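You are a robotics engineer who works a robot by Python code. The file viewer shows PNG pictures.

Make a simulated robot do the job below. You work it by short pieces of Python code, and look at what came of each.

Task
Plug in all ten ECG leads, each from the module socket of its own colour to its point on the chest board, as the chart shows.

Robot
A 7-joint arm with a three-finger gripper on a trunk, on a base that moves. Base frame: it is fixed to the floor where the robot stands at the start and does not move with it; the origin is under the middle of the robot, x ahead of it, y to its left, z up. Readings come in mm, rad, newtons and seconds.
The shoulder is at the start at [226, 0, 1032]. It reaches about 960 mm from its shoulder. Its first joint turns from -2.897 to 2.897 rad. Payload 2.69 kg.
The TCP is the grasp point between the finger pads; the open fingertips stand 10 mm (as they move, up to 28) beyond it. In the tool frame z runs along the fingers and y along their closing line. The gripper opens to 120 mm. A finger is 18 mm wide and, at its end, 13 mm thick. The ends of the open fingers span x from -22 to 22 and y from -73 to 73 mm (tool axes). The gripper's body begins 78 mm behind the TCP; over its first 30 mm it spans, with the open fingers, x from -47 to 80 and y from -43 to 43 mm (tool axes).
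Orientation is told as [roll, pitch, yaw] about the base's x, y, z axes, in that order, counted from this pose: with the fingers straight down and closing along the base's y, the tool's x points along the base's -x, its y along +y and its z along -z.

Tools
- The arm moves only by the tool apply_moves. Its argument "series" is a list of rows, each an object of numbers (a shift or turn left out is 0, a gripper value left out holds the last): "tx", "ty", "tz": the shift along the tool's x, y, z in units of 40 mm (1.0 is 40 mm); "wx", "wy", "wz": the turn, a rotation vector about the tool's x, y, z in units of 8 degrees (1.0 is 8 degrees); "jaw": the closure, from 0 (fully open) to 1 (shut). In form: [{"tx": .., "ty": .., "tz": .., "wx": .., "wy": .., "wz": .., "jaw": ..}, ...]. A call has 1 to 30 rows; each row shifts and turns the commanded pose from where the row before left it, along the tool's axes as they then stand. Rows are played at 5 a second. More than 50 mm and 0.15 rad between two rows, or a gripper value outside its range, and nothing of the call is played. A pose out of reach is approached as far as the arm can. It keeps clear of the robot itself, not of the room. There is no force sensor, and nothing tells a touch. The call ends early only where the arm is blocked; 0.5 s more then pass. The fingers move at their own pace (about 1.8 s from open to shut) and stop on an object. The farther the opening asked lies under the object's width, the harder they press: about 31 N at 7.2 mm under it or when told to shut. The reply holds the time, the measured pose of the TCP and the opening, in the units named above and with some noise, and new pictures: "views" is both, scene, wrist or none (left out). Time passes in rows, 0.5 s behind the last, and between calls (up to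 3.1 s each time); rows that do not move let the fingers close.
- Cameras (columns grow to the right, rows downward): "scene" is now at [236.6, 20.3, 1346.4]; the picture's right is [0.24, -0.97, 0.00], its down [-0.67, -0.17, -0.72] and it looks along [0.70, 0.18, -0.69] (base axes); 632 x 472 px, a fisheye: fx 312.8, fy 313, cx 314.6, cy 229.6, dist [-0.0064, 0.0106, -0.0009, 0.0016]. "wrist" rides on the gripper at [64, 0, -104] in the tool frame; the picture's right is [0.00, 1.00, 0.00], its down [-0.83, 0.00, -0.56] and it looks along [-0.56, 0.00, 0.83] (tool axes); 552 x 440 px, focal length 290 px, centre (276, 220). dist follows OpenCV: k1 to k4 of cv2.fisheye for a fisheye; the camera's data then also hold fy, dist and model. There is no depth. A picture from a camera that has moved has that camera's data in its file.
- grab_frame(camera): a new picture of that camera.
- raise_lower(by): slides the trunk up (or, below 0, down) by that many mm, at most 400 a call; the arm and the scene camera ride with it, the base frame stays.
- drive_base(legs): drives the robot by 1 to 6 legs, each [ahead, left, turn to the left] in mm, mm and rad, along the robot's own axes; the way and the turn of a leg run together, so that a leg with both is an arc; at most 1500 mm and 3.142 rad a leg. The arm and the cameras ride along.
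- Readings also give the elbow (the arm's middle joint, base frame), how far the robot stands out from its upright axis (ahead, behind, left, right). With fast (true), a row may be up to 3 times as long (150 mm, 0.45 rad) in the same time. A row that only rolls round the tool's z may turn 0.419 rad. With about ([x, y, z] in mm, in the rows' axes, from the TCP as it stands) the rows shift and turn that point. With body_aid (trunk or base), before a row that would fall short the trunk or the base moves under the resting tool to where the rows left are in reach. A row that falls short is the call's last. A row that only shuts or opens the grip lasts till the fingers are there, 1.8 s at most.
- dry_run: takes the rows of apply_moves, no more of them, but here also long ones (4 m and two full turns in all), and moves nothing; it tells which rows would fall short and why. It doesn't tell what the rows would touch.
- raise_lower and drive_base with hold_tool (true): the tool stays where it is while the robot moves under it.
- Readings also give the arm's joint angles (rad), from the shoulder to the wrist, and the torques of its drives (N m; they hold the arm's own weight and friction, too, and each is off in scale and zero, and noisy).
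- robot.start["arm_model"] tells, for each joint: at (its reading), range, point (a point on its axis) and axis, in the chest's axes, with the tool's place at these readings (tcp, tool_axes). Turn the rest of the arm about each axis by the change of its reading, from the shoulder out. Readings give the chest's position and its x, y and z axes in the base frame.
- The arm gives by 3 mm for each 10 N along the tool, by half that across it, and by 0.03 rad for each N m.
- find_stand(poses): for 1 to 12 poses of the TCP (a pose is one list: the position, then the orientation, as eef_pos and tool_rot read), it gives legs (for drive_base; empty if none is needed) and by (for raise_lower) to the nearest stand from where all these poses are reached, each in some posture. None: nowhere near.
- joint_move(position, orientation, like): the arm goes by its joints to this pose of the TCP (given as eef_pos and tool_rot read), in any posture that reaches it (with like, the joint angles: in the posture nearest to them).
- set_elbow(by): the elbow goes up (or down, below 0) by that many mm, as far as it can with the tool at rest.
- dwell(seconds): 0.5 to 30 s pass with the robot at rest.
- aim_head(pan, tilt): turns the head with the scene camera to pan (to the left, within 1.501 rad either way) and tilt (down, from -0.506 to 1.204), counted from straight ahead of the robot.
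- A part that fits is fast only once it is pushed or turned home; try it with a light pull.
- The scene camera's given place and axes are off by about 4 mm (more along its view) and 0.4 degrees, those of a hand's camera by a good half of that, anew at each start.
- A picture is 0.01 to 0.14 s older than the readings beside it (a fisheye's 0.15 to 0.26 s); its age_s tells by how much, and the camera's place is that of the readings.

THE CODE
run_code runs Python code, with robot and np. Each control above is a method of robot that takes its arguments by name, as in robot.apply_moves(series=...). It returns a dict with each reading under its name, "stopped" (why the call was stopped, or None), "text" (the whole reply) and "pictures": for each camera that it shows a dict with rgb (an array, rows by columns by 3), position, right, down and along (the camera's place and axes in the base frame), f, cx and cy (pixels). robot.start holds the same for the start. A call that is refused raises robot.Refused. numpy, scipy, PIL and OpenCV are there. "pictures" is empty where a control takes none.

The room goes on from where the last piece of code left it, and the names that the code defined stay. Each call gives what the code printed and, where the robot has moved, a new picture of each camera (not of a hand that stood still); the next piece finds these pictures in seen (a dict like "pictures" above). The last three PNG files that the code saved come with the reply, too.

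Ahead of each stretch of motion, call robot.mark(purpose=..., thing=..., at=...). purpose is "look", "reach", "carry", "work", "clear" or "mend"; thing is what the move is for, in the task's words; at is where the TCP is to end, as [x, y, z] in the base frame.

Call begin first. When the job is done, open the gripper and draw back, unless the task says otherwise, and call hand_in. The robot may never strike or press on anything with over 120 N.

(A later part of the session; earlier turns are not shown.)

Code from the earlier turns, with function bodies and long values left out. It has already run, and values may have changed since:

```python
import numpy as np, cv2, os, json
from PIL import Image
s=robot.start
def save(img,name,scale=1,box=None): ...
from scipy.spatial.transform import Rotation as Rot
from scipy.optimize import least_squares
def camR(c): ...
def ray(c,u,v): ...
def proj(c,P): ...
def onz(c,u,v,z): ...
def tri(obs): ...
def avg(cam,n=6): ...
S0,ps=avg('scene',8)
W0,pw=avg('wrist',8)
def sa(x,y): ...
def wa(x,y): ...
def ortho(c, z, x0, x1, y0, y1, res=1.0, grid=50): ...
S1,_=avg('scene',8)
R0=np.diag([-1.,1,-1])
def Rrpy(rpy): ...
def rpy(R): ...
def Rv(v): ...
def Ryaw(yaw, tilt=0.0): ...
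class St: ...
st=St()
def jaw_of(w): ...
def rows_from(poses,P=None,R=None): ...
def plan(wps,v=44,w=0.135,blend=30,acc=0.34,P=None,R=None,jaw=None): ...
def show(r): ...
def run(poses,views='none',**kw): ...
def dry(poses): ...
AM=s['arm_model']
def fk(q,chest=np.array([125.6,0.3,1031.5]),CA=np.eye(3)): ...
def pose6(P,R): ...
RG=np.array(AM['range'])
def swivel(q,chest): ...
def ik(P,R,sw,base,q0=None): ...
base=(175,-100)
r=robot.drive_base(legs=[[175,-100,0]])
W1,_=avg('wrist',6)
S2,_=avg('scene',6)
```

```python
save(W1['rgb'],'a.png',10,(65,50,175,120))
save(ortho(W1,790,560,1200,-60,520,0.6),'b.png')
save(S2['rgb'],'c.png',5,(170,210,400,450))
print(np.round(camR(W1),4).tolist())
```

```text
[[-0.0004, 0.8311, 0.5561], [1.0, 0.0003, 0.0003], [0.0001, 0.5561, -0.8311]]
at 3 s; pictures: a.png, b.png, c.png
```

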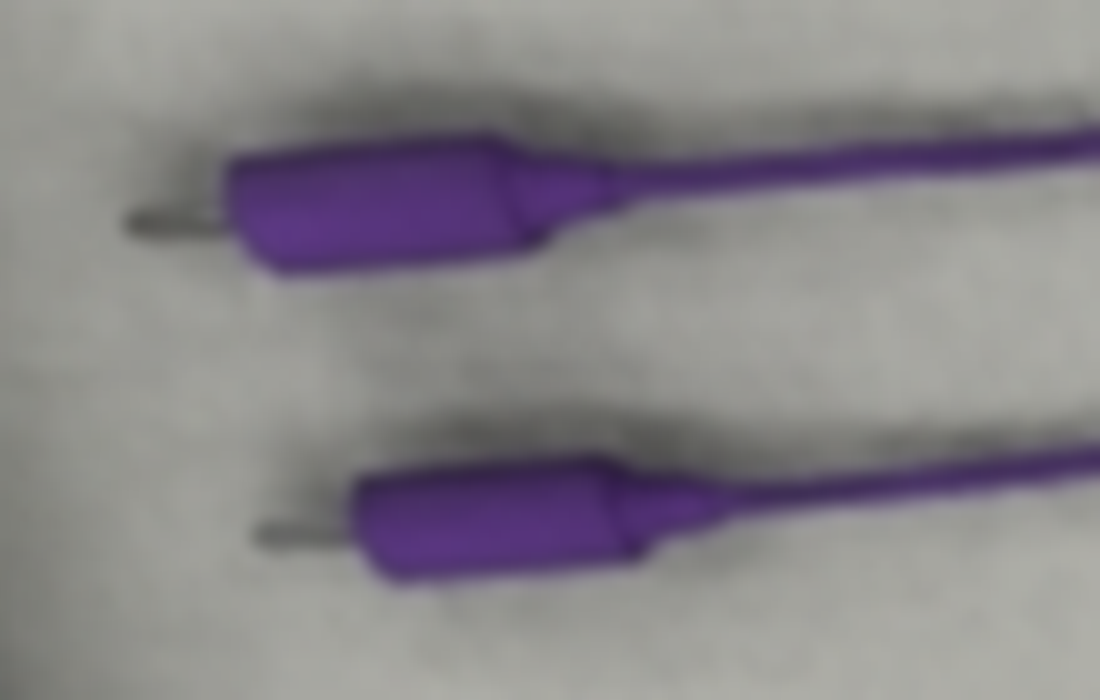

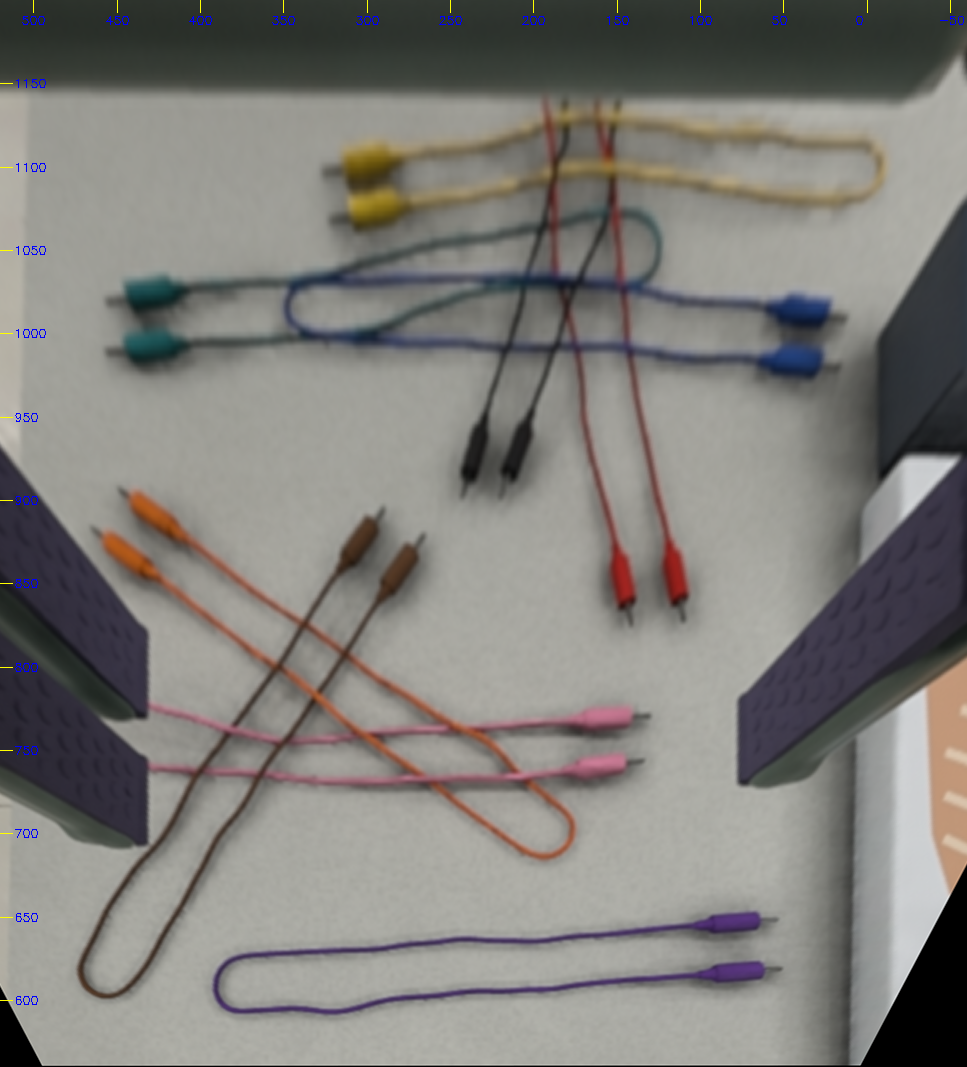

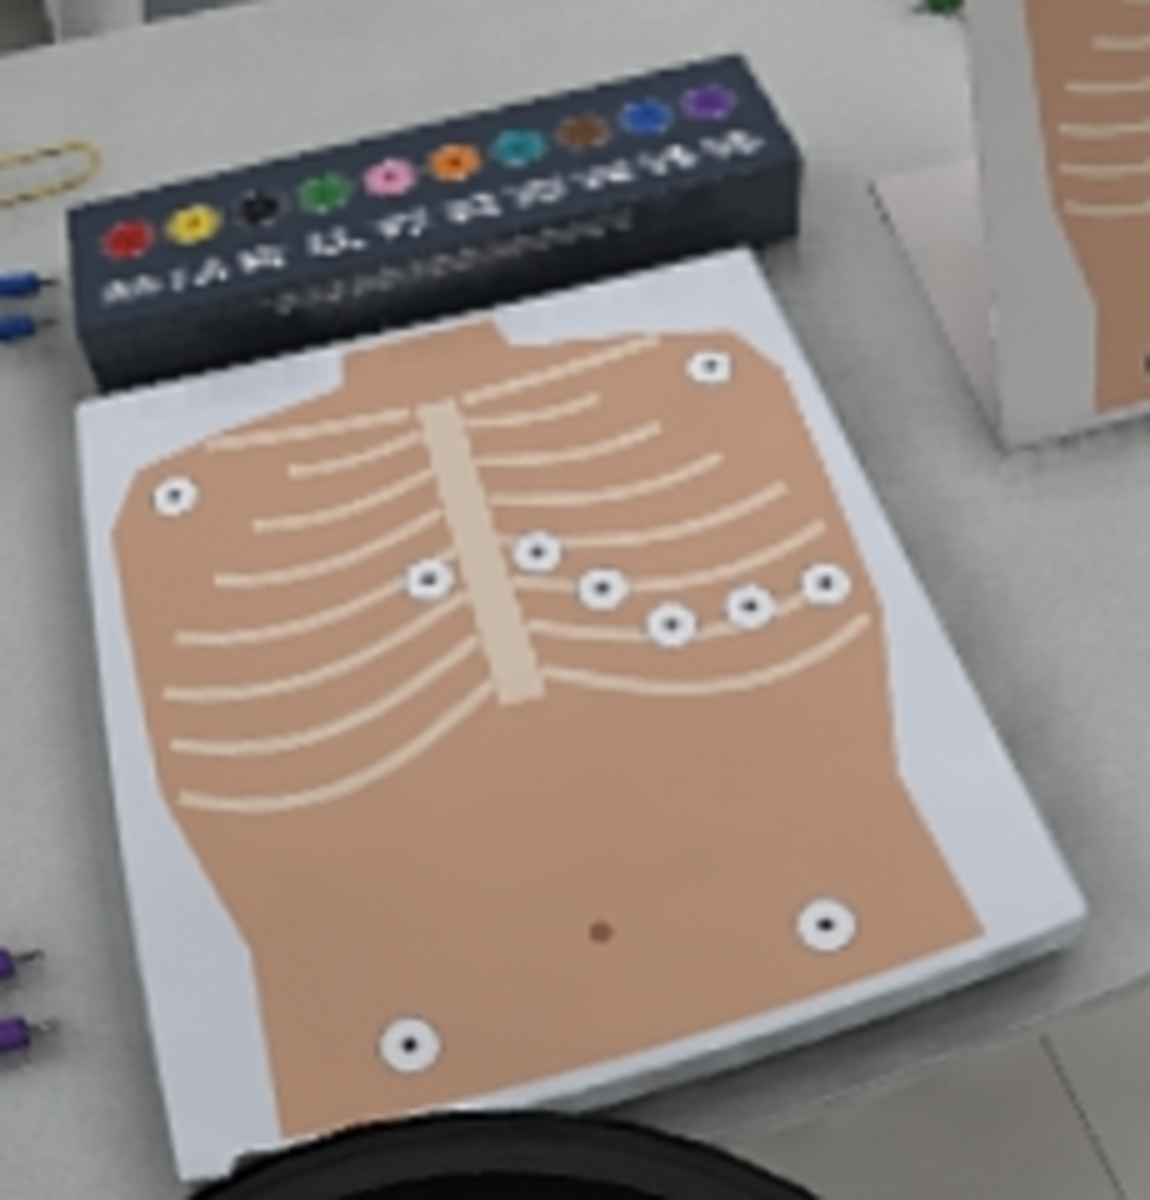

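```python
p=plan([([617,70,885],Ryaw(-86),jaw_of(18))])
print(len(p)); dry(p)
robot.mark(purpose='reach',thing='purple lead',at=[617,70,885])
r=run(p)
W2,_=avg('wrist',6); S3,_=avg('scene',6)
save(W2['rgb'],'a.png',2.5)
save(S3['rgb'],'b.png',5,(40,250,260,460))
```

```text
14
every row is in reach
t 6.6 eef [617.2  69.8 885.9] err [ 0.2 -0.2  0.9] roterr(deg) [ 0.18 -0.16  0.11] w 18.5 q [-1.93  1.63  1.26  2.51 -1.85 -1.7   0.89] elb [307.1, 244.0, 1065.3]
at 7 s; pictures: scene, wrist, a.png, b.png
```

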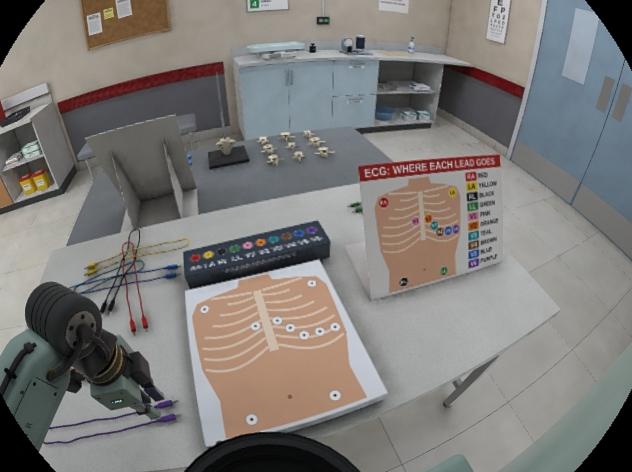

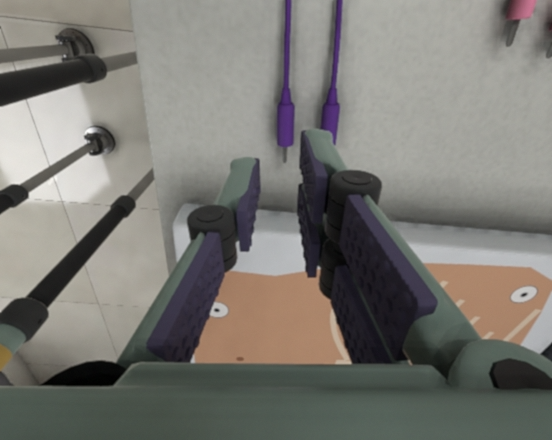

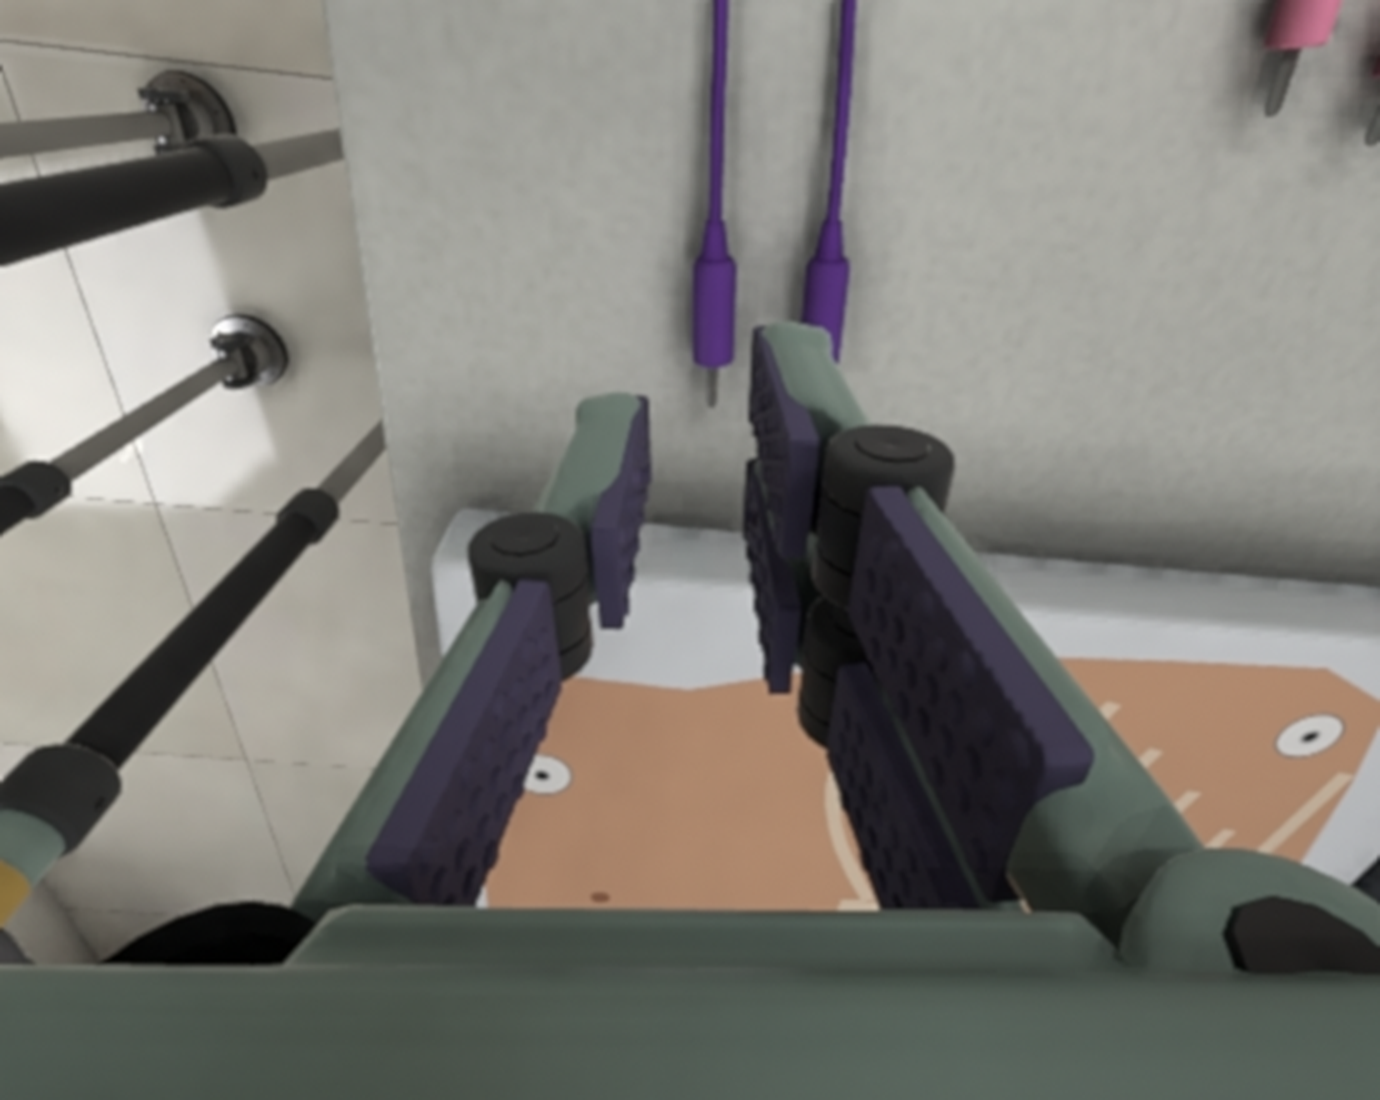

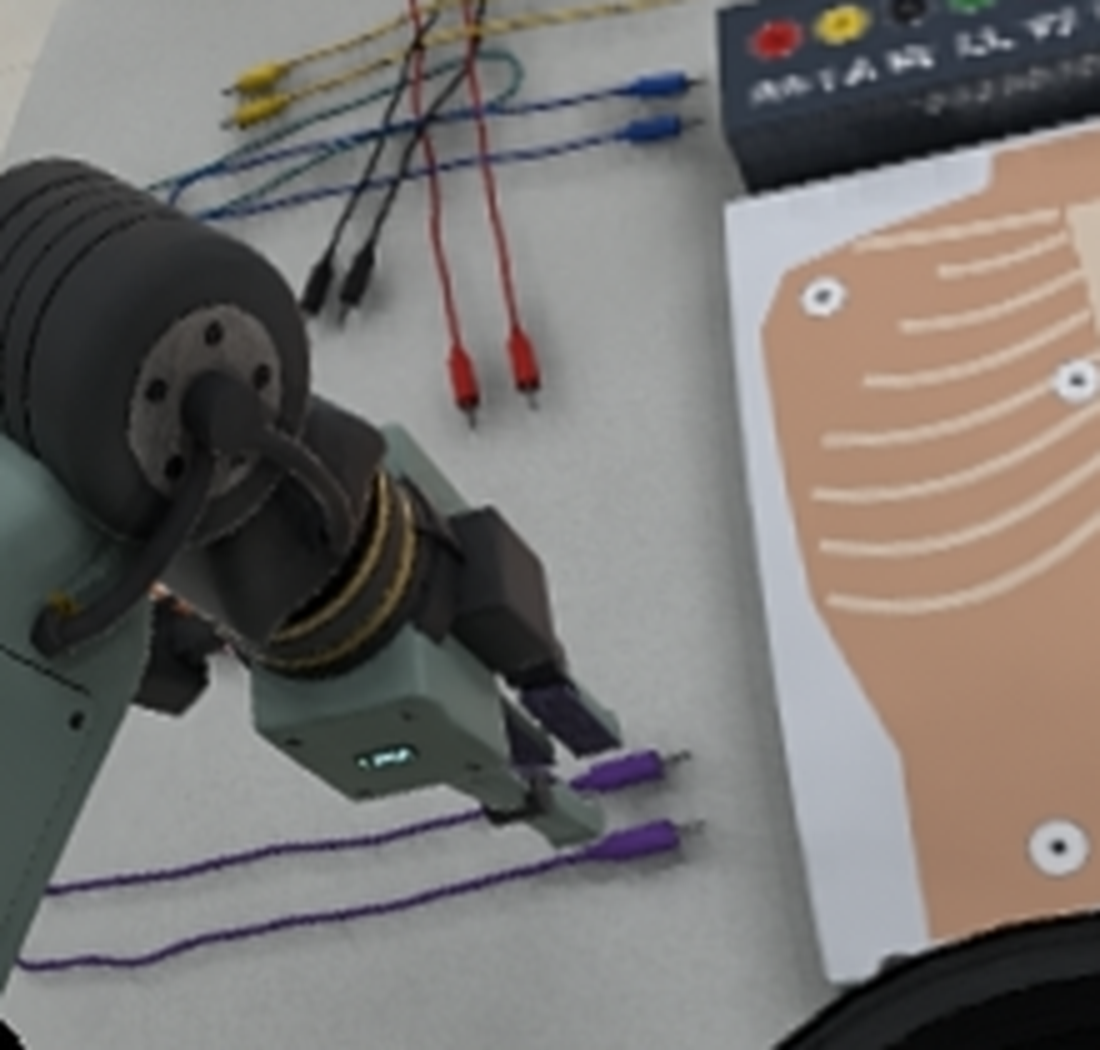

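```python
def zoom(c,box,k,name,marks=(),gain=1.0,gamma=1.0):
    x0,y0,x1,y1=box; img=c['rgb'].astype(np.float32)
    M=np.array([[k,0,-x0*k],[0,k,-y0*k]],np.float32)
    im=cv2.warpAffine(img,M,(int((x1-x0)*k),int((y1-y0)*k)),flags=cv2.INTER_CUBIC)
    im=np.clip(255*(np.clip(im,0,255)*gain/255)**gamma,0,255).astype(np.uint8).copy()
    step=10 if k>=5 else 20
    for x in range(int(np.ceil(x0/step)*step),int(x1),step):
        X=int(round((x-x0)*k)); cv2.line(im,(X,0),(X,7),(255,255,0),1); cv2.putText(im,str(x),(X-13,20),0,0.4,(255,255,0),1)
    for y in range(int(np.ceil(y0/step)*step),int(y1),step):
        Y=int(round((y-y0)*k)); cv2.line(im,(0,Y),(7,Y),(255,255,0),1); cv2.putText(im,str(y),(9,Y+4),0,0.4,(255,255,0),1)
    for m in marks:
        m=np.atleast_2d(m); pts=np.round((m-[x0,y0])*k).astype(int)
        if len(pts)==1: cv2.drawMarker(im,tuple(int(v) for v in pts[0]),(0,255,0),cv2.MARKER_CROSS,9,1)
        else: cv2.polylines(im,[pts.astype(np.int32)],False,(0,255,255),1)
    if name: Image.fromarray(im).save(name)
    return im
zoom(W2,(220,80,350,290),6,'a.png',gamma=0.7)
zoom(W2,(490,0,552,65),10,'b.png')
zoom(W1,(170,165,240,220),10,'c.png')
for c,rr in ((W0,s),(W1,None),(W2,r)):
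    if rr is None: continue
    Rm=Rrpy(rr['tool_rot']); print((c['position']-rr['eef_pos'])@Rm, np.round(Rm.T@camR(c),4).tolist())
print((W2['position']-st.P)@st.R, np.round(st.R.T@camR(W2),4).tolist())
```

```text
[  65.21   -0.93 -104.14] [[0.0052, -0.8298, -0.5578], [1.0, 0.0054, 0.0013], [0.002, -0.5578, 0.8299]]
[  63.87   -1.03 -103.41] [[0.0051, -0.8308, -0.5566], [1.0, 0.0045, 0.0026], [0.0003, -0.5566, 0.8307]]
[  63.34   -1.28 -104.5 ] [[0.0071, -0.8324, -0.5541], [1.0, 0.0044, 0.0062], [-0.0027, -0.5541, 0.8324]]
at 7 s; pictures: a.png, b.png, c.png
```

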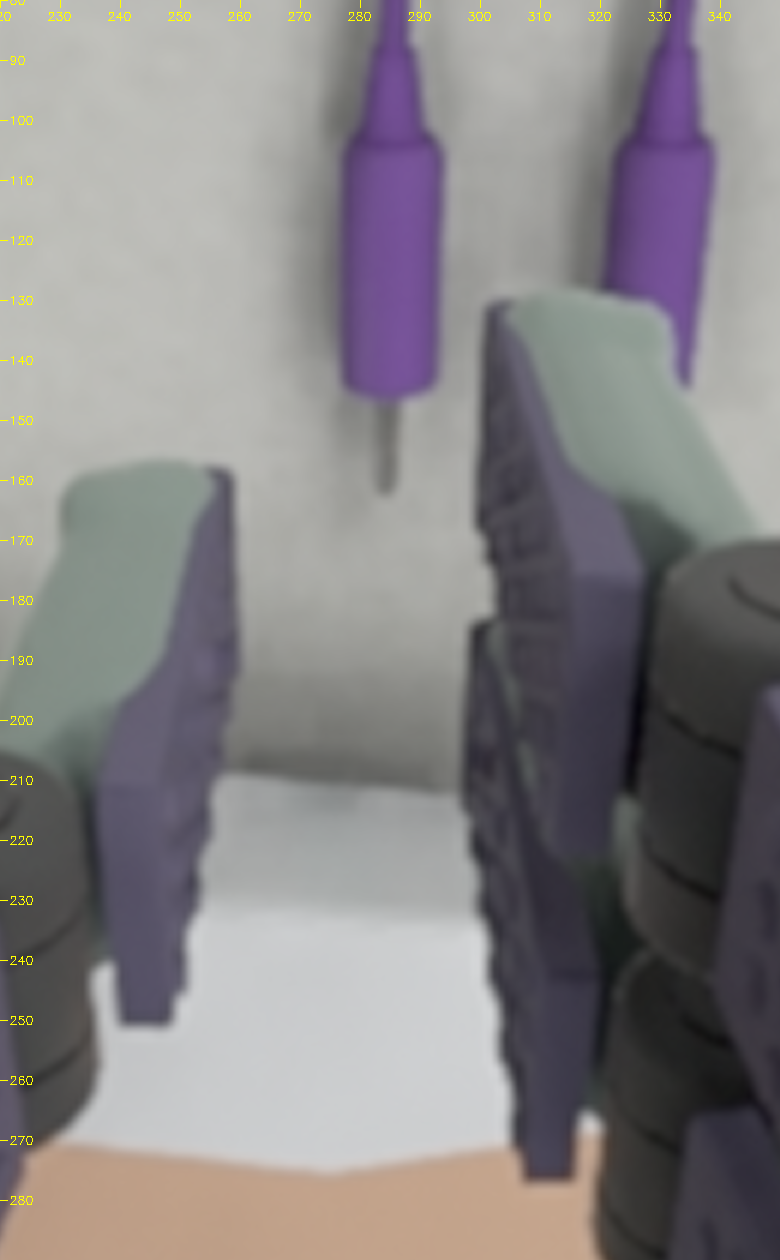

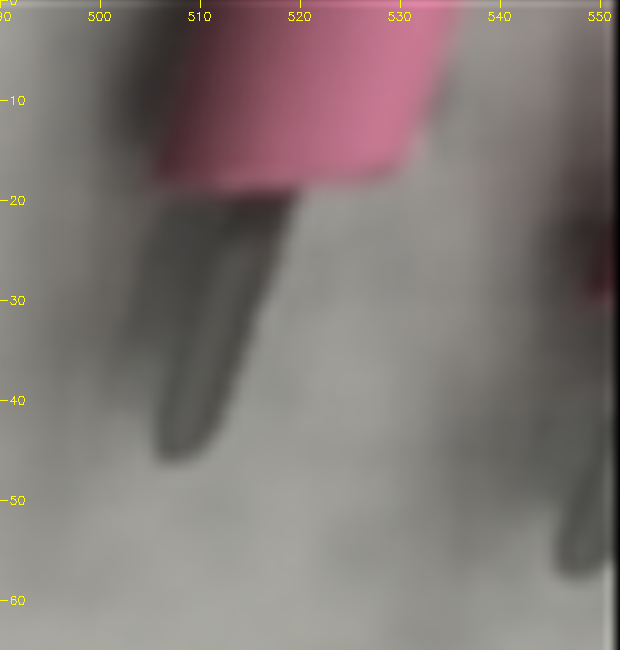

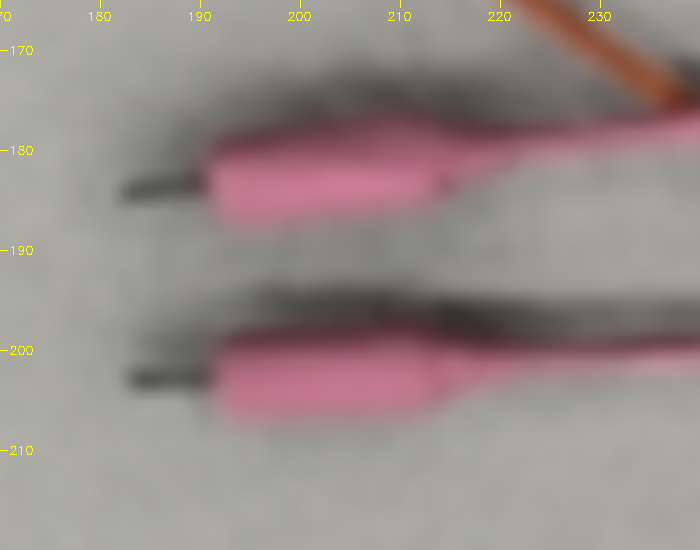

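```python
def dot(c,u,v,rad=3.0,it=4):
    """sub-pixel centre of a dark dot on a bright ring"""
    g=c['rgb'].astype(float).max(2)
    for _ in range(it):
        x0,y0=int(round(u)),int(round(v)); n=int(rad)+2
        Y,X=np.mgrid[y0-n:y0+n+1,x0-n:x0+n+1]; G=g[y0-n:y0+n+1,x0-n:x0+n+1]
        d=np.hypot(X-u,Y-v); m=np.clip(rad+.5-d,0,1)
        top=np.percentile(G[d<=rad+.5],70); w=np.clip(top-G,0,None)**1.5*m
        u,v=(w*X).sum()/w.sum(),(w*Y).sum()/w.sum()
    return u,v
def ring(c,P,rad=11,z=None,res=.5):
    """centre of a bright/coloured disc round P, found in a top view; returns the pixel"""
    P=np.array(P,float)
    for _ in range(3):
        a=np.arange(-rad-4,rad+4.01,res); X,Y=np.meshgrid(a,a,indexing='ij')
        uv=proj(c,np.stack([P[0]+X,P[1]+Y,0*X+P[2]],-1)).astype(np.float32)
        im=cv2.remap(c['rgb'].astype(np.float32),uv[...,0],uv[...,1],cv2.INTER_LINEAR); d=np.hypot(X,Y)
        bg=np.median(im[d>rad+2.5],0); fg=np.median(im[(d>4)&(d<rad-3)],0); e=fg-bg
        w=np.clip((im-bg)@e/(e@e),0,1); w[d<5]=1; w=np.clip((w-.3)/.4,0,1)*(d<rad+3)
        P[0]+=(w*X).sum()/w.sum(); P[1]+=(w*Y).sum()/w.sum()
    return tuple(proj(c,P))
def s2(x,y): return (170+(x+.5)/5-.5,210+(y+.5)/5-.5)
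bn=['RA','LA','V1','V2','V3','V4','V5','V6','RL','LL']; bp=[(174,495),(710,366),(428,579),(538,552),(602,588),(671,624),(750,606),(825,583),(409,1045),(826,925)]
mn=['red','yellow','black','green','pink','orange','teal','brown','blue','purple']; mp=[(128,239),(194,223),(259,207),(324,191),(390,177),(454,162),(519,146),(583,131),(646,116),(709,102)]
OBS=[]  # (name,camera,u,v,sigma)
for n,p_,z in [(n,p_,815) for n,p_ in zip(bn,bp)]+[(n,p_,838) for n,p_ in zip(mn,mp) if n!='black']:
    P=onz(S2,*s2(*p_),z)
    for c in (S0,S1,S2):
        u,v=ring(c,P,11 if z<820 else 12); OBS.append((n,c,u,v,.4))
OBS+=[('RL',W2,*dot(W2,216.6,310,4),.25),('RA',W2,*dot(W2,524,294.5,5),.25)]
OBS+=[('pu1',W1,78.6,71.8,.5),('pu1',W2,284.3,160.3,.5),('pk1',W2,508.3,43.3,.5),('pk1',W1,183.4,184.3,.5),('pk1',W0,136.8,281.6,.6),('pk2',W2,548.3,54.8,.5),('pk2',W1,183.9,203.,.5),('pk2',W0,138.4,293.7,.6)]
for n,a,b in [('pink1',(592,457),(380,704)),('pink2',(610,425),(384,736)),('or1',(272,268),(812,830)),('or2',(306,253),(786,850)),('br1',(473,306),(587,822)),('br2',(448,289),(621,836)),('red1',(705,348),(352,816)),('red2',(659,343),(398,815))]:
    OBS+=[('b'+n,S0,*sa(*a),.7),('b'+n,W0,*wa(*b),.7)]
CAL={'w':np.zeros(6),'s':np.zeros(6)}
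def fix(c,cal=None):
    if c.get('fixed'): return c
    x=(cal or CAL)['s' if c.get('model')=='fisheye' else 'w']; R=camR(c)
    u,_,vt=np.linalg.svd(R); R=u@vt
    d=dict(c); d['position']=c['position']+R@x[:3]; R=R@Rv(np.radians(x[3:])); d['right'],d['down'],d['along']=R.T; d['fixed']=True
    return d
PT={}
def bundle(extra=None):
    names=sorted({o[0] for o in OBS if sum(p[0]==o[0] for p in OBS)>1}); ob=[o for o in OBS if o[0] in names]
    X0=np.array([PT[n] if n in PT else tri([(o[1],o[2],o[3]) for o in ob if o[0]==n])[0] for n in names]); ix={n:i for i,n in enumerate(names)}
    cams={id(o[1]):o[1] for o in ob}; by={k:[o for o in ob if id(o[1])==k] for k in cams}
    def f(x,parts=False):
        cal={'w':x[:6],'s':x[6:12]}; X=x[12:].reshape(-1,3); res=[]; lab=[]
        for k,c in cams.items():
            os_=by[k]; e=proj(fix(c,cal),X[[ix[o[0]] for o in os_]])-np.array([o[2:4] for o in os_])
            res.append((e/np.array([o[4] for o in os_])[:,None]).ravel()); lab+=[(o[0],c.get('model','w'),np.round(ee,2)) for o,ee in zip(os_,e)]
        if parts: return lab
        res.append(x[:12]/np.array([2,2,3,.25,.25,.25,4,4,6,.4,.4,.4]))
        for grp in (bn,mn):
            z=np.array([X[ix[n],2] for n in grp if n in ix]); res.append((z-z.mean())/.15)
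        if extra: res.append(extra(cal,lambda n:X[ix[n]]))
        return np.concatenate(res)
    o=least_squares(f,np.r_[CAL['w'],CAL['s'],X0.ravel()],loss='soft_l1')
    CAL['w'],CAL['s']=o.x[:6],o.x[6:12]; sd=np.sqrt(np.diag(np.linalg.inv(o.jac.T@o.jac)))
    for n in names: PT[n]=o.x[12:].reshape(-1,3)[ix[n]]
    print('cal',CAL,'sd',sd[:12]); print('bad',[l for l in f(o.x,True) if np.abs(l[2]).max()>.8])
    return {n:sd[12:].reshape(-1,3)[ix[n]] for n in names}
sd=bundle()
for n in PT: print(n,PT[n],sd[n])
```

```text
cal {'w': array([-1.33,  0.85,  3.9 , -0.11, -0.23, -0.01]), 's': array([ 0.7 ,  0.7 , -4.65, -0.21,  0.24, -0.02])} sd [0.88 1.75 2.83 0.17 0.19 0.13 1.72 2.82 2.32 0.15 0.1  0.07]
bad []
LA [ 826.88 -285.3   816.98] [1.31 1.41 3.38]
LL [ 568.76 -232.81  816.99] [0.97 1.15 3.38]
RA [833.22 -42.56 817.02] [1.21 1.2  3.38]
RL [572.91 -82.55 816.94] [0.79 1.09 3.37]
V1 [ 759.12 -139.35  816.98] [1.18 1.3  3.38]
V2 [ 757.74 -185.09  816.98] [1.19 1.3  3.38]
V3 [ 732.24 -204.71  816.98] [1.15 1.26 3.38]
V4 [ 706.72 -224.95  816.99] [1.12 1.25 3.38]
V5 [ 703.53 -256.84  816.98] [1.13 1.25 3.38]
V6 [ 703.15 -288.45  816.98] [1.14 1.25 3.38]
bbr1 [860.11 279.24 789.51] [5.07 1.71 5.28]
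bbr2 [873.54 302.85 791.01] [5.44 1.77 5.42]
blue [ 968.9  -303.94  843.47] [2.92 1.65 4.24]
bor1 [863.49 439.54 792.63] [7.04 2.86 6.39]
bor2 [888.28 422.96 791.76] [7.07 2.69 6.25]
bpink1 [739.76 160.72 791.91] [3.01 1.71 4.52]
bpink2 [768.39 156.68 792.24] [3.28 1.76 4.57]
bred1 [855.28 112.94 789.44] [4.06 2.   4.73]
bred2 [855.86 144.77 787.62] [4.18 1.91 4.8 ]
brown [ 969.2  -271.14  843.47] [2.92 1.6  4.24]
green [ 970.17 -139.64  843.47] [2.92 1.51 4.23]
orange [ 969.61 -205.43  843.47] [2.92 1.54 4.24]
pink [ 970.13 -172.69  843.47] [2.92 1.53 4.24]
pk1 [748.52 131.81 784.57] [1.68 0.98 4.08]
pk2 [775.05 127.88 785.49] [1.93 1.06 4.09]
pu1 [622.    49.63 787.36] [0.9  2.61 6.44]
purple [ 969.19 -336.85  843.47] [2.95 1.7  4.24]
red [970.9  -40.97 843.47] [2.95 1.55 4.23]
teal [ 969.67 -238.13  843.47] [2.94 1.57 4.24]
yellow [970.63 -73.9  843.47] [2.94 1.53 4.23]
at 7 s; pictures: none, as the robot has not moved
```

```python
Wm=dict(W0); Wm['rgb']=(W0['rgb']+W1['rgb'])/2
zoom(Wm,(40,160,160,300),7,'a.png',gamma=0.6)
zoom(Wm,(395,130,545,330),6,'b.png',gamma=0.6)
```

```text
at 7 s; pictures: a.png, b.png
```

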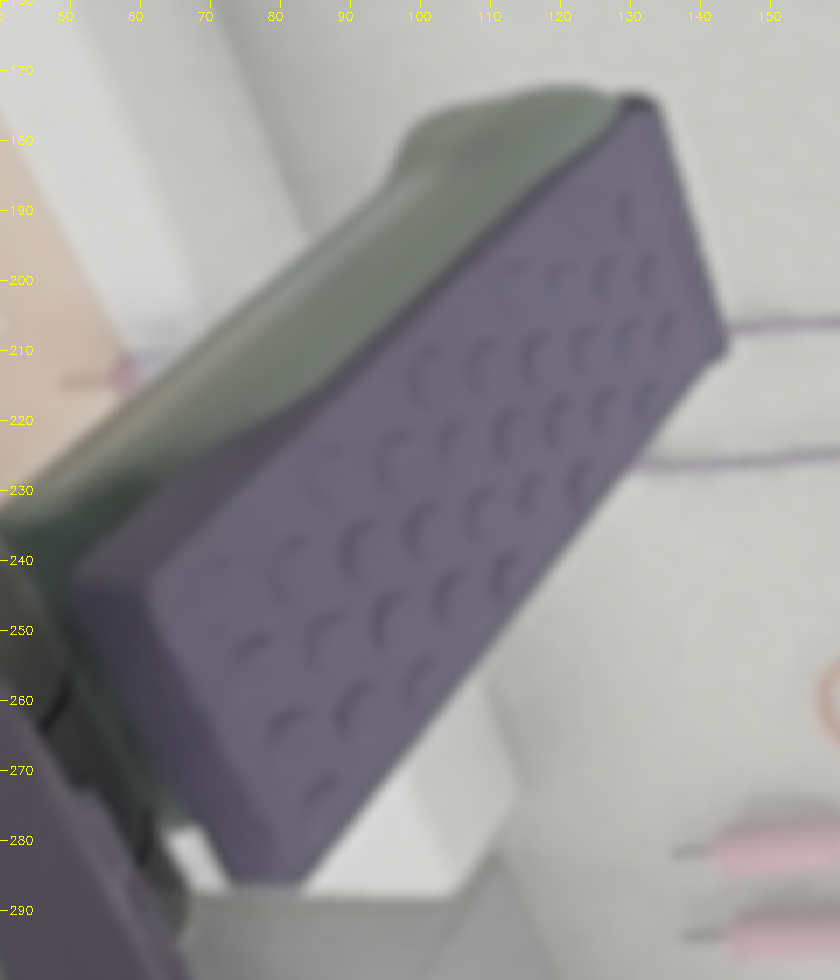

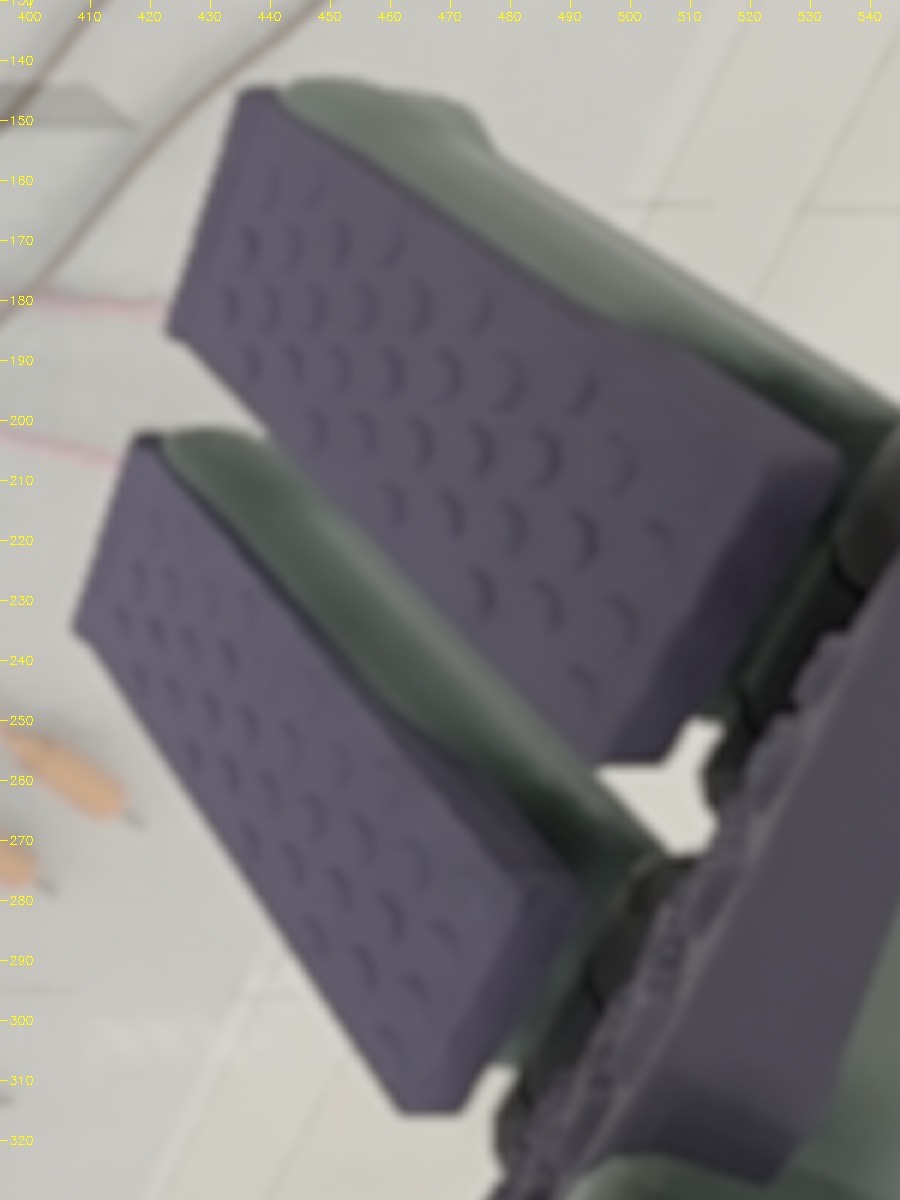

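```python
# given mount of the wrist camera in the tool frame, estimated from all readings
MS=[(W0,s['eef_pos'],s['tool_rot']),(W1,[645.4,250.1,1009.2],[-0.001,0.001,-0.005]),(W2,r['eef_pos'],r['tool_rot'])]
print([( (c['position']-P)@Rrpy(o)) for c,P,o in MS])
def mount():
    ps=[(c['position']-P)@Rrpy(o) for c,P,o in MS]; Rs=Rot.from_matrix([Rrpy(o).T@camR(c) for c,P,o in MS]).mean().as_matrix()
    return np.mean(ps,0),Rs
MP,MR=mount(); print(MP,np.round(MR,4).tolist())
def tcam(cal=None):
    c=dict(position=MP,right=MR[:,0],down=MR[:,1],along=MR[:,2],f=290.5,cx=276.,cy=220.); return fix(c,cal)
PO={'tipO':[(133.8,173.7),(144.5,209.6),(434.8,144.7),(422.6,185.2),(417.3,202.2),(407.0,234.8)],
    'rearO':[(60.5,243.5),(82.5,287.0),(523.5,205.5),(494.5,257.5),(482,276),(461.5,316)],
    'tipC':[(258.6,158.0),(260.1,191),(301.3,130.5),(299.3,168.5),(298.5,183.8),(297.2,214.5)],
    'rearC':[(246.5,211),(248.7,251),(315.5,176),(312,223),(310,242),(307.3,277)]}
def padres(x,cal):
    c=tcam(cal); res=[]
    hw,cx=x[0],x[1]
    for i,k in enumerate(PO):
        y,z=x[2+2*i],x[3+2*i]
        P=np.array([[hw,-y,z],[-hw,-y,z],[cx+hw,y,z],[cx-hw,y,z],[-cx+hw,y,z],[-cx-hw,y,z]])
        res.append((proj(c,P)-np.array(PO[k])).ravel()/(.4 if k[0]=='t' else .7))
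    res.append([(x[0]-8.8)/.3,(x[1]-13)/.3,(x[2]-60)/.5,(x[3]-10)/.7,(x[6]-9.25)/.5])
    return np.concatenate(res)
def f(x): return np.r_[padres(x[6:],{'w':x[:6]}),x[:6]/np.array([2,2,3,.25,.25,.25])]
o=least_squares(f,np.r_[np.zeros(6),9,13,60,10,60,-25,9,27,9,-10]); print(o.x,np.sqrt(np.diag(np.linalg.inv(o.jac.T@o.jac)))); print(o.fun)
print(tcam({'w':o.x[:6]})['position'])
```

```text
[array([  65.21,   -0.93, -104.14]), array([  65.3 ,   -0.63, -104.63]), array([  63.87,   -1.03, -103.41])]
[  64.79   -0.86 -104.06] [[0.0052, -0.8304, -0.5571], [1.0, 0.0046, 0.0026], [0.0004, -0.5571, 0.8304]]
[ -0.1    1.79   5.71  -0.03  -0.33  -0.02   8.81  12.92  60.31   9.86  62.23 -35.99   9.51  27.23  11.01 -18.53] [0.26 0.54 1.04 0.18 0.11 0.05 0.08 0.11 0.44 0.68 0.49 0.76 0.1  0.75 0.13 0.73]
[-0.16  0.23 -0.3   0.81  1.01 -0.31 -0.64  0.23 -0.71 -0.11 -0.47 -0.86 -0.42 -1.13  0.86 -0.81 -0.78  0.26 -0.59  0.2   1.12  2.84  0.88 -1.15
  0.28  0.8  -0.73  2.35 -0.21  0.09  0.06 -1.44  0.07 -0.46 -0.53 -1.23  0.23 -0.27  0.8   0.84  0.74 -0.69 -0.1  -0.31  0.4  -0.29 -0.13  0.47
  0.02 -0.27  0.62 -0.19  0.52 -0.05  0.89  1.9  -0.13 -1.32 -0.09]
[  60.13   -0.94 -100.32]
at 7 s; pictures: none, as the robot has not moved
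```

```python
PADX=o.x.copy(); C6=np.linalg.inv(o.jac.T@o.jac)[:6,:6]; L6=np.linalg.cholesky(np.linalg.inv(C6)).T
def ex(cal,X): return L6@(cal['w']-PADX[:6])
sd=bundle(ex)
for n in PT: print(n,PT[n],sd[n])
def tool(c):
    """true TCP pose from a wrist picture's (raw) camera data"""
    R=camR(c); u,_,vt=np.linalg.svd(R); R=u@vt@MR.T
    return c['position']-R@MP,R
print(tool(W2)[0],np.degrees(rpy(tool(W2)[1])))
PL=dict(L=28.,D=11.,pin=12.,d=3.,sr=10.)
def plug_outline(c,F,d,PL=PL):
    """F: centre of the body's front face, d: pin direction"""
    c=fix(c); F=np.array(F,float); d=np.array(d,float); d/=np.linalg.norm(d)
    a=np.cross(d,[.3,.5,.8]); a/=np.linalg.norm(a); b=np.cross(d,a); t=np.linspace(0,2*np.pi,25)[:,None]; circ=a*np.cos(t)+b*np.sin(t)
    out=[]
    for segs in ([(0,PL['D']/2),(-PL['L'],PL['D']/2)],[(0,PL['d']/2),(PL['pin']-1,PL['d']/2),(PL['pin'],PL['d']/4)],[(-PL['L'],3.3),(-PL['L']-PL['sr'],1.8)]):
        uv=np.concatenate([proj(c,F+d*x+circ*rr) for x,rr in segs]).astype(np.float32)
        h=cv2.convexHull(uv)[:,0]; out.append(np.r_[h,h[:1]])
    return out
w2=fix(W2); w1=fix(W1)
for z in (783,786,789):
    print(z,[onz(w2,u,v,z) for u,v in ((284.3,162.2),(284.8,146.2),(285.5,102.5),(277,125),(293.4,125),(331,102.5),(285.6,87))])
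```

```text
cal {'w': array([-0.01,  1.86,  4.92, -0.01, -0.37, -0.03]), 's': array([ 1.52,  0.4 , -4.14, -0.24,  0.25,  0.02])} sd [0.22 0.51 1.16 0.09 0.09 0.04 1.62 2.01 1.16 0.14 0.1  0.07]
bad []
LA [ 827.07 -286.26  816.4 ] [1.06 1.3  1.44]
LL [ 568.95 -233.65  816.4 ] [0.78 1.05 1.44]
RA [833.46 -43.41 816.43] [0.98 0.84 1.44]
RL [573.64 -83.52 816.36] [0.38 0.89 1.42]
V1 [ 759.46 -140.24  816.4 ] [0.97 1.14 1.44]
V2 [ 758.03 -186.    816.4 ] [0.95 1.16 1.44]
V3 [ 732.51 -205.62  816.4 ] [0.92 1.13 1.44]
V4 [ 706.96 -225.85  816.4 ] [0.89 1.13 1.44]
V5 [ 703.74 -257.74  816.4 ] [0.89 1.14 1.44]
V6 [ 703.33 -289.36  816.4 ] [0.89 1.15 1.44]
bbr1 [862.44 279.08 787.5 ] [4.86 1.26 4.02]
bbr2 [875.97 302.76 788.91] [5.23 1.27 4.17]
blue [ 969.31 -305.07  842.68] [2.72 1.55 2.57]
bor1 [866.14 439.97 790.24] [6.84 2.3  5.33]
bor2 [890.99 423.3  789.37] [6.83 2.09 5.13]
bpink1 [741.55 160.25 790.29] [2.85 1.48 3.16]
bpink2 [770.23 156.19 790.61] [3.09 1.52 3.2 ]
bred1 [857.18 112.28 787.9 ] [3.78 1.77 3.31]
bred2 [857.84 144.19 785.98] [3.92 1.65 3.41]
brown [ 969.66 -272.28  842.68] [2.73 1.49 2.57]
green [ 970.79 -140.7   842.68] [2.76 1.34 2.57]
orange [ 970.15 -206.53  842.68] [2.75 1.4  2.57]
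pink [ 970.71 -173.77  842.68] [2.75 1.37 2.57]
pk1 [750.93 130.74 781.74] [1.22 0.47 2.28]
pk2 [777.73 126.74 782.61] [1.42 0.5  2.25]
pu1 [623.25  46.37 781.26] [0.54 1.9  4.3 ]
purple [ 969.56 -337.99  842.69] [2.75 1.61 2.57]
red [971.63 -41.95 842.68] [2.8  1.34 2.57]
teal [ 970.16 -239.24  842.69] [2.76 1.44 2.57]
yellow [971.33 -74.91 842.68] [2.79 1.34 2.57]
[617.09  68.94 885.21] [  0.18   0.21 -85.89]
783 [array([623.35,  45.6 , 783.  ]), array([622.62,  57.8 , 783.  ]), array([620.39,  87.48, 783.  ]), array([615.88,  72.39, 783.  ]), array([627.18,  73.23, 783.  ]), array([650.45,  89.71, 783.  ]), array([619.59,  96.9 , 783.  ])]
786 [array([623.18,  46.83, 786.  ]), array([622.46,  58.84, 786.  ]), array([620.26,  88.09, 786.  ]), array([615.82,  73.22, 786.  ]), array([626.95,  74.05, 786.  ]), array([649.88,  90.29, 786.  ]), array([619.47,  97.37, 786.  ])]
789 [array([623.01,  48.06, 789.  ]), array([622.29,  59.89, 789.  ]), array([620.13,  88.7 , 789.  ]), array([615.76,  74.05, 789.  ]), array([626.72,  74.87, 789.  ]), array([649.3 ,  90.87, 789.  ]), array([619.35,  97.84, 789.  ])]
at 7 s; pictures: none, as the robot has not moved
```

```python
def now():
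    """true TCP pose from a fresh wrist picture"""
    return tool(robot.grab_frame(camera='wrist')['pictures']['wrist'])
def snap(n=5):
    c,_=avg('wrist',n); c['rd']=st.last
    MS.append((c,st.last['eef_pos'],st.last['tool_rot'])); P,R=tool(c)
    print('true',P,'off',P-st.P,np.degrees(Rot.from_matrix(R@st.R.T).as_rotvec())); return c
robot.mark(purpose='reach',thing='purple lead',at=[621,80,810])
r=run(plan([([620.9,80.5,838],Ryaw(-85.6),None)]))
W3=snap(8)
zoom(W3,(150,0,420,300),4,'a.png',gamma=0.8)
```

```text
t 7.8 eef [621.5  79.  837.3] err [ 0.6 -1.5 -0.7] roterr(deg) [ 0.14 -0.28 -0.17] w 18.5 q [-1.94  1.57  1.42  2.51 -1.69 -1.66  0.92] elb [303.3, 244.1, 1034.5] 
true [620.06  77.69 838.5 ] off [-0.84 -2.81  0.5 ] [ 0.14 -0.2  -0.3 ]
at 8 s; pictures: scene, wrist, a.png
```

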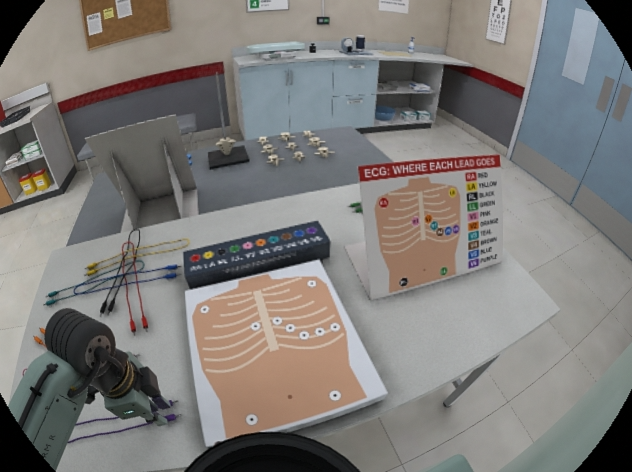

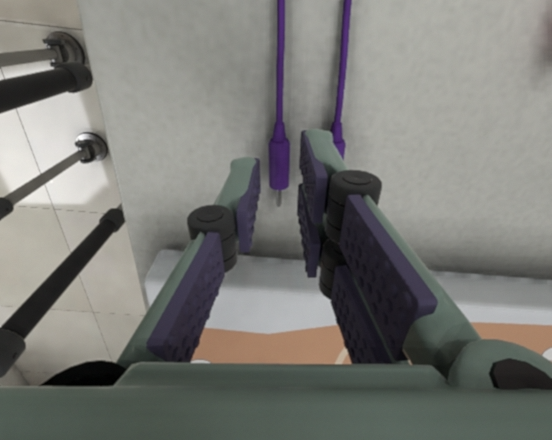

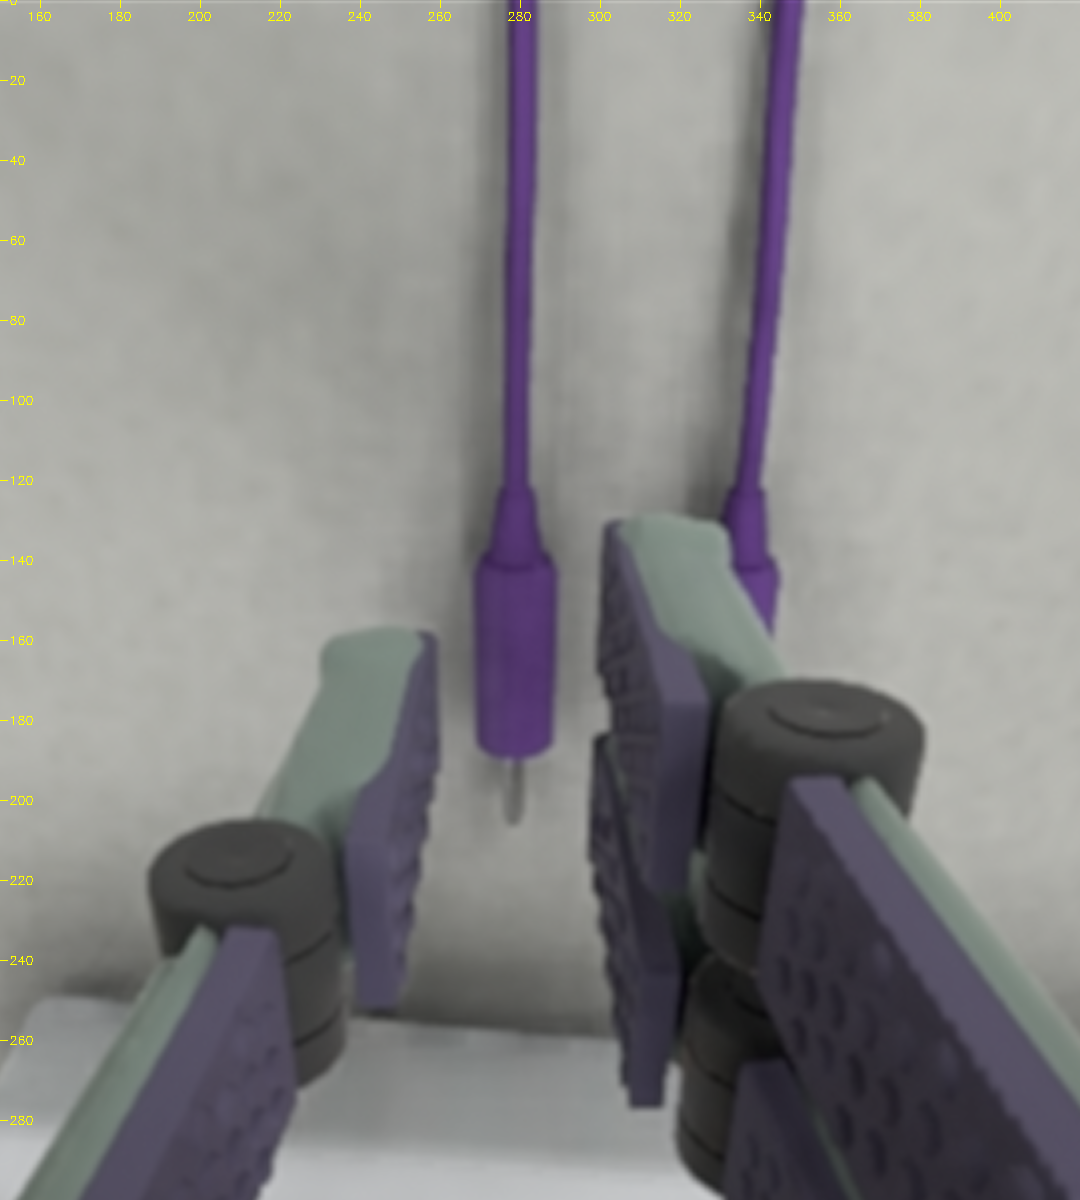

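```python
w3=fix(W3)
for n,a,b in [('tip',(284.3,161.8),(278.4,205.7)),('sr',(285.6,87.3),(279.3,121.5)),('sr2',(333.0,87.5),(336.8,122.5)),('front',(284.8,146.2),(278.8,189.2))]:
    print(n,tri([(w2,*a),(w3,*b)]))
def edges_row(c,v,u0,u1,ch=1):
    g=c['rgb'][v,u0:u1,ch].astype(float); lo=g.min(); L=g[:2].mean(); Rr=g[-2:].mean(); i=int(np.argmin(g)); out=[]
    for side,hi in((-1,L),(1,Rr)):
        th=(hi+np.percentile(g,20))/2; k=i
        while 0<k<len(g)-1 and g[k]<th: k+=side
        out.append(u0+k-side*(g[k]-th)/(g[k]-g[k-side]))
    return out
# cable centres give heights through the sideways parallax
for v2,v3 in((20,44),(60,90),(80,113)):
    a1=np.mean(edges_row(W2,v2,278,296)); a2=np.mean(edges_row(W2,v2,326,346)); b1=np.mean(edges_row(W3,v3,270,290)); b2=np.mean(edges_row(W3,v3,328,353))
    print(tri([(w2,a1,v2),(w3,b1,v3)]),tri([(w2,a2,v2),(w3,b2,v3)]))
print(edges_row(W2,122,272,298),edges_row(W3,164,264,294))
# table texture
def hp(im): im=im.astype(np.float32).mean(2); return cv2.GaussianBlur(im,(0,0),1.0)-cv2.GaussianBlur(im,(0,0),5)
def patch(c,z,x0,x1,y0,y1,res=.5):
    X,Y=np.meshgrid(np.arange(x0,x1,res),np.arange(y0,y1,res),indexing='ij'); uv=proj(c,np.stack([X,Y,0*X+z],-1)).astype(np.float32)
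    return cv2.remap(c['rgb'].astype(np.float32),uv[...,0],uv[...,1],cv2.INTER_CUBIC)
for box in[(545,600,75,145),(670,725,70,120)]:
    for z in (776,780,784,788):
        A=hp(patch(w2,z,*box)); B=hp(patch(w3,z,*box)); sh,q=cv2.phaseCorrelate(A,B,cv2.createHanningWindow(A.shape[::-1],cv2.CV_32F))
        m=cv2.matchTemplate(A,B[10:-10,10:-10],cv2.TM_CCOEFF_NORMED); i,j=np.unravel_index(m.argmax(),m.shape)
        print(box,z,'shift x,y',(i-10)/2,(j-10)/2,round(m.max(),2))
```

```text
tip (array([622.44,  49.68, 792.17]), [array([-0.5, -0.1]), array([0.6, 0.1])])
sr (array([619.03,  97.98, 790.75]), [array([-0.4, -0.1]), array([0.5, 0.1])])
sr2 (array([648.  ,  99.98, 791.46]), [array([-0.8,  0.2]), array([ 1. , -0.2])])
front (array([621.67,  61.83, 794.5 ]), [array([-0.5, -0.1]), array([0.6, 0.1])])
(array([616.39, 132.  , 808.17]), [array([-0.3, -0.1]), array([0.3, 0.1])]) (array([641.97, 133.77, 800.15]), [array([-1. ,  0.5]), array([ 1.3, -0.6])])
(array([617.74, 113.13, 794.19]), [array([-0.6, -0.2]), array([0.7, 0.2])]) (array([646.9 , 114.67, 789.32]), [array([-0.8,  0.2]), array([ 1. , -0.3])])
(array([618.54, 102.15, 791.16]), [array([-0.6, -0.1]), array([0.7, 0.2])]) (array([648.18, 103.75, 787.98]), [array([-0.6,  0.2]), array([ 0.8, -0.2])])
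[np.float64(275.4153225806452), np.float64(293.61757425742576)] [np.float64(268.2957516339869), np.float64(289.0975274725275)]
(545, 600, 75, 145) 776 shift x,y -4.0 -4.0 0.37
(545, 600, 75, 145) 780 shift x,y -4.5 -4.0 0.46
(545, 600, 75, 145) 784 shift x,y -4.5 -4.5 0.55
(545, 600, 75, 145) 788 shift x,y -5.0 -4.5 0.64
(670, 725, 70, 120) 776 shift x,y 0.0 1.0 0.97
(670, 725, 70, 120) 780 shift x,y 0.5 0.5 0.97
(670, 725, 70, 120) 784 shift x,y 1.0 0.0 0.96
(670, 725, 70, 120) 788 shift x,y 1.0 0.0 0.92
at 8 s; pictures: none, as the robot has not moved
```

```python
c,ps=avg('wrist',4); print([p['pictures']['wrist']['position'] for p in ps],W3['position']); print(np.abs(c['rgb']-W3['rgb']).mean())
zoom(W2,(160,190,300,300),7,'a.png'); zoom(W3,(130,230,310,350),6,'b.png')
print(W2['rgb'][204:240,277].mean(1).round()); print(W3['rgb'][250:300,277].mean(1).round())
print([ (l[0]-l[2]['eef_pos']) for l in st.log]); print([l[2]['joint torques'] for l in st.log])
for rr in (st.log[0][2],st.log[1][2]): print(fk(rr['joint angles'],np.array(rr['chest position']),np.array(rr['chest axes']).T)[0],rr['chest position'],rr['chest axes'],rr['robot x, y, heading'])
```

```text
[array([614.2, 142. , 942.7]), array([614.2, 142. , 942.7]), array([614.2, 142. , 942.7]), array([614.2, 142. , 942.7])] [614.2 142.  942.7]
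2.474196619729908
[ 81.  76.  71.  68.  67.  67.  74.  92. 105. 108. 112. 116. 124. 128. 131. 133. 134. 136. 138. 139. 140. 141. 141. 142. 143. 144. 148. 155. 163.
 173. 181. 183. 184. 186. 185. 184.]
[ 68.  66.  64.  61.  57.  54.  54.  63.  82.  96. 101. 102. 103. 104. 107. 110. 112. 113. 115. 117. 118. 120. 120. 121. 122. 123. 123. 124. 123.
 124. 124. 125. 126. 126. 127. 128. 130. 136. 142. 148. 154. 163. 169. 171. 173. 175. 176. 176. 176. 177.]
[array([-0.2,  0.2, -0.9]), array([-0.6,  1.5,  0.7])]
[[-0.09, 12.94, -8.21, -2.09, 0.06, 0.01, -0.08], [-0.73, 13.04, -8.45, -0.89, 0.14, 0.08, -0.12]]
[617.46  69.96 885.98] [297.8, -101.8, 1032.2] [[1.0, -0.0053, 0.0002], [0.0053, 1.0, 0.0], [-0.0002, 0.0, 1.0]] [169.4, -102.1, -0.001]
[621.25  79.12 838.38] [298.0, -101.8, 1031.9] [[1.0, -0.0053, 0.0], [0.0053, 1.0, 0.0], [0.0, 0.0, 1.0]] [169.3, -102.1, -0.001]
at 8 s; pictures: a.png, b.png
```

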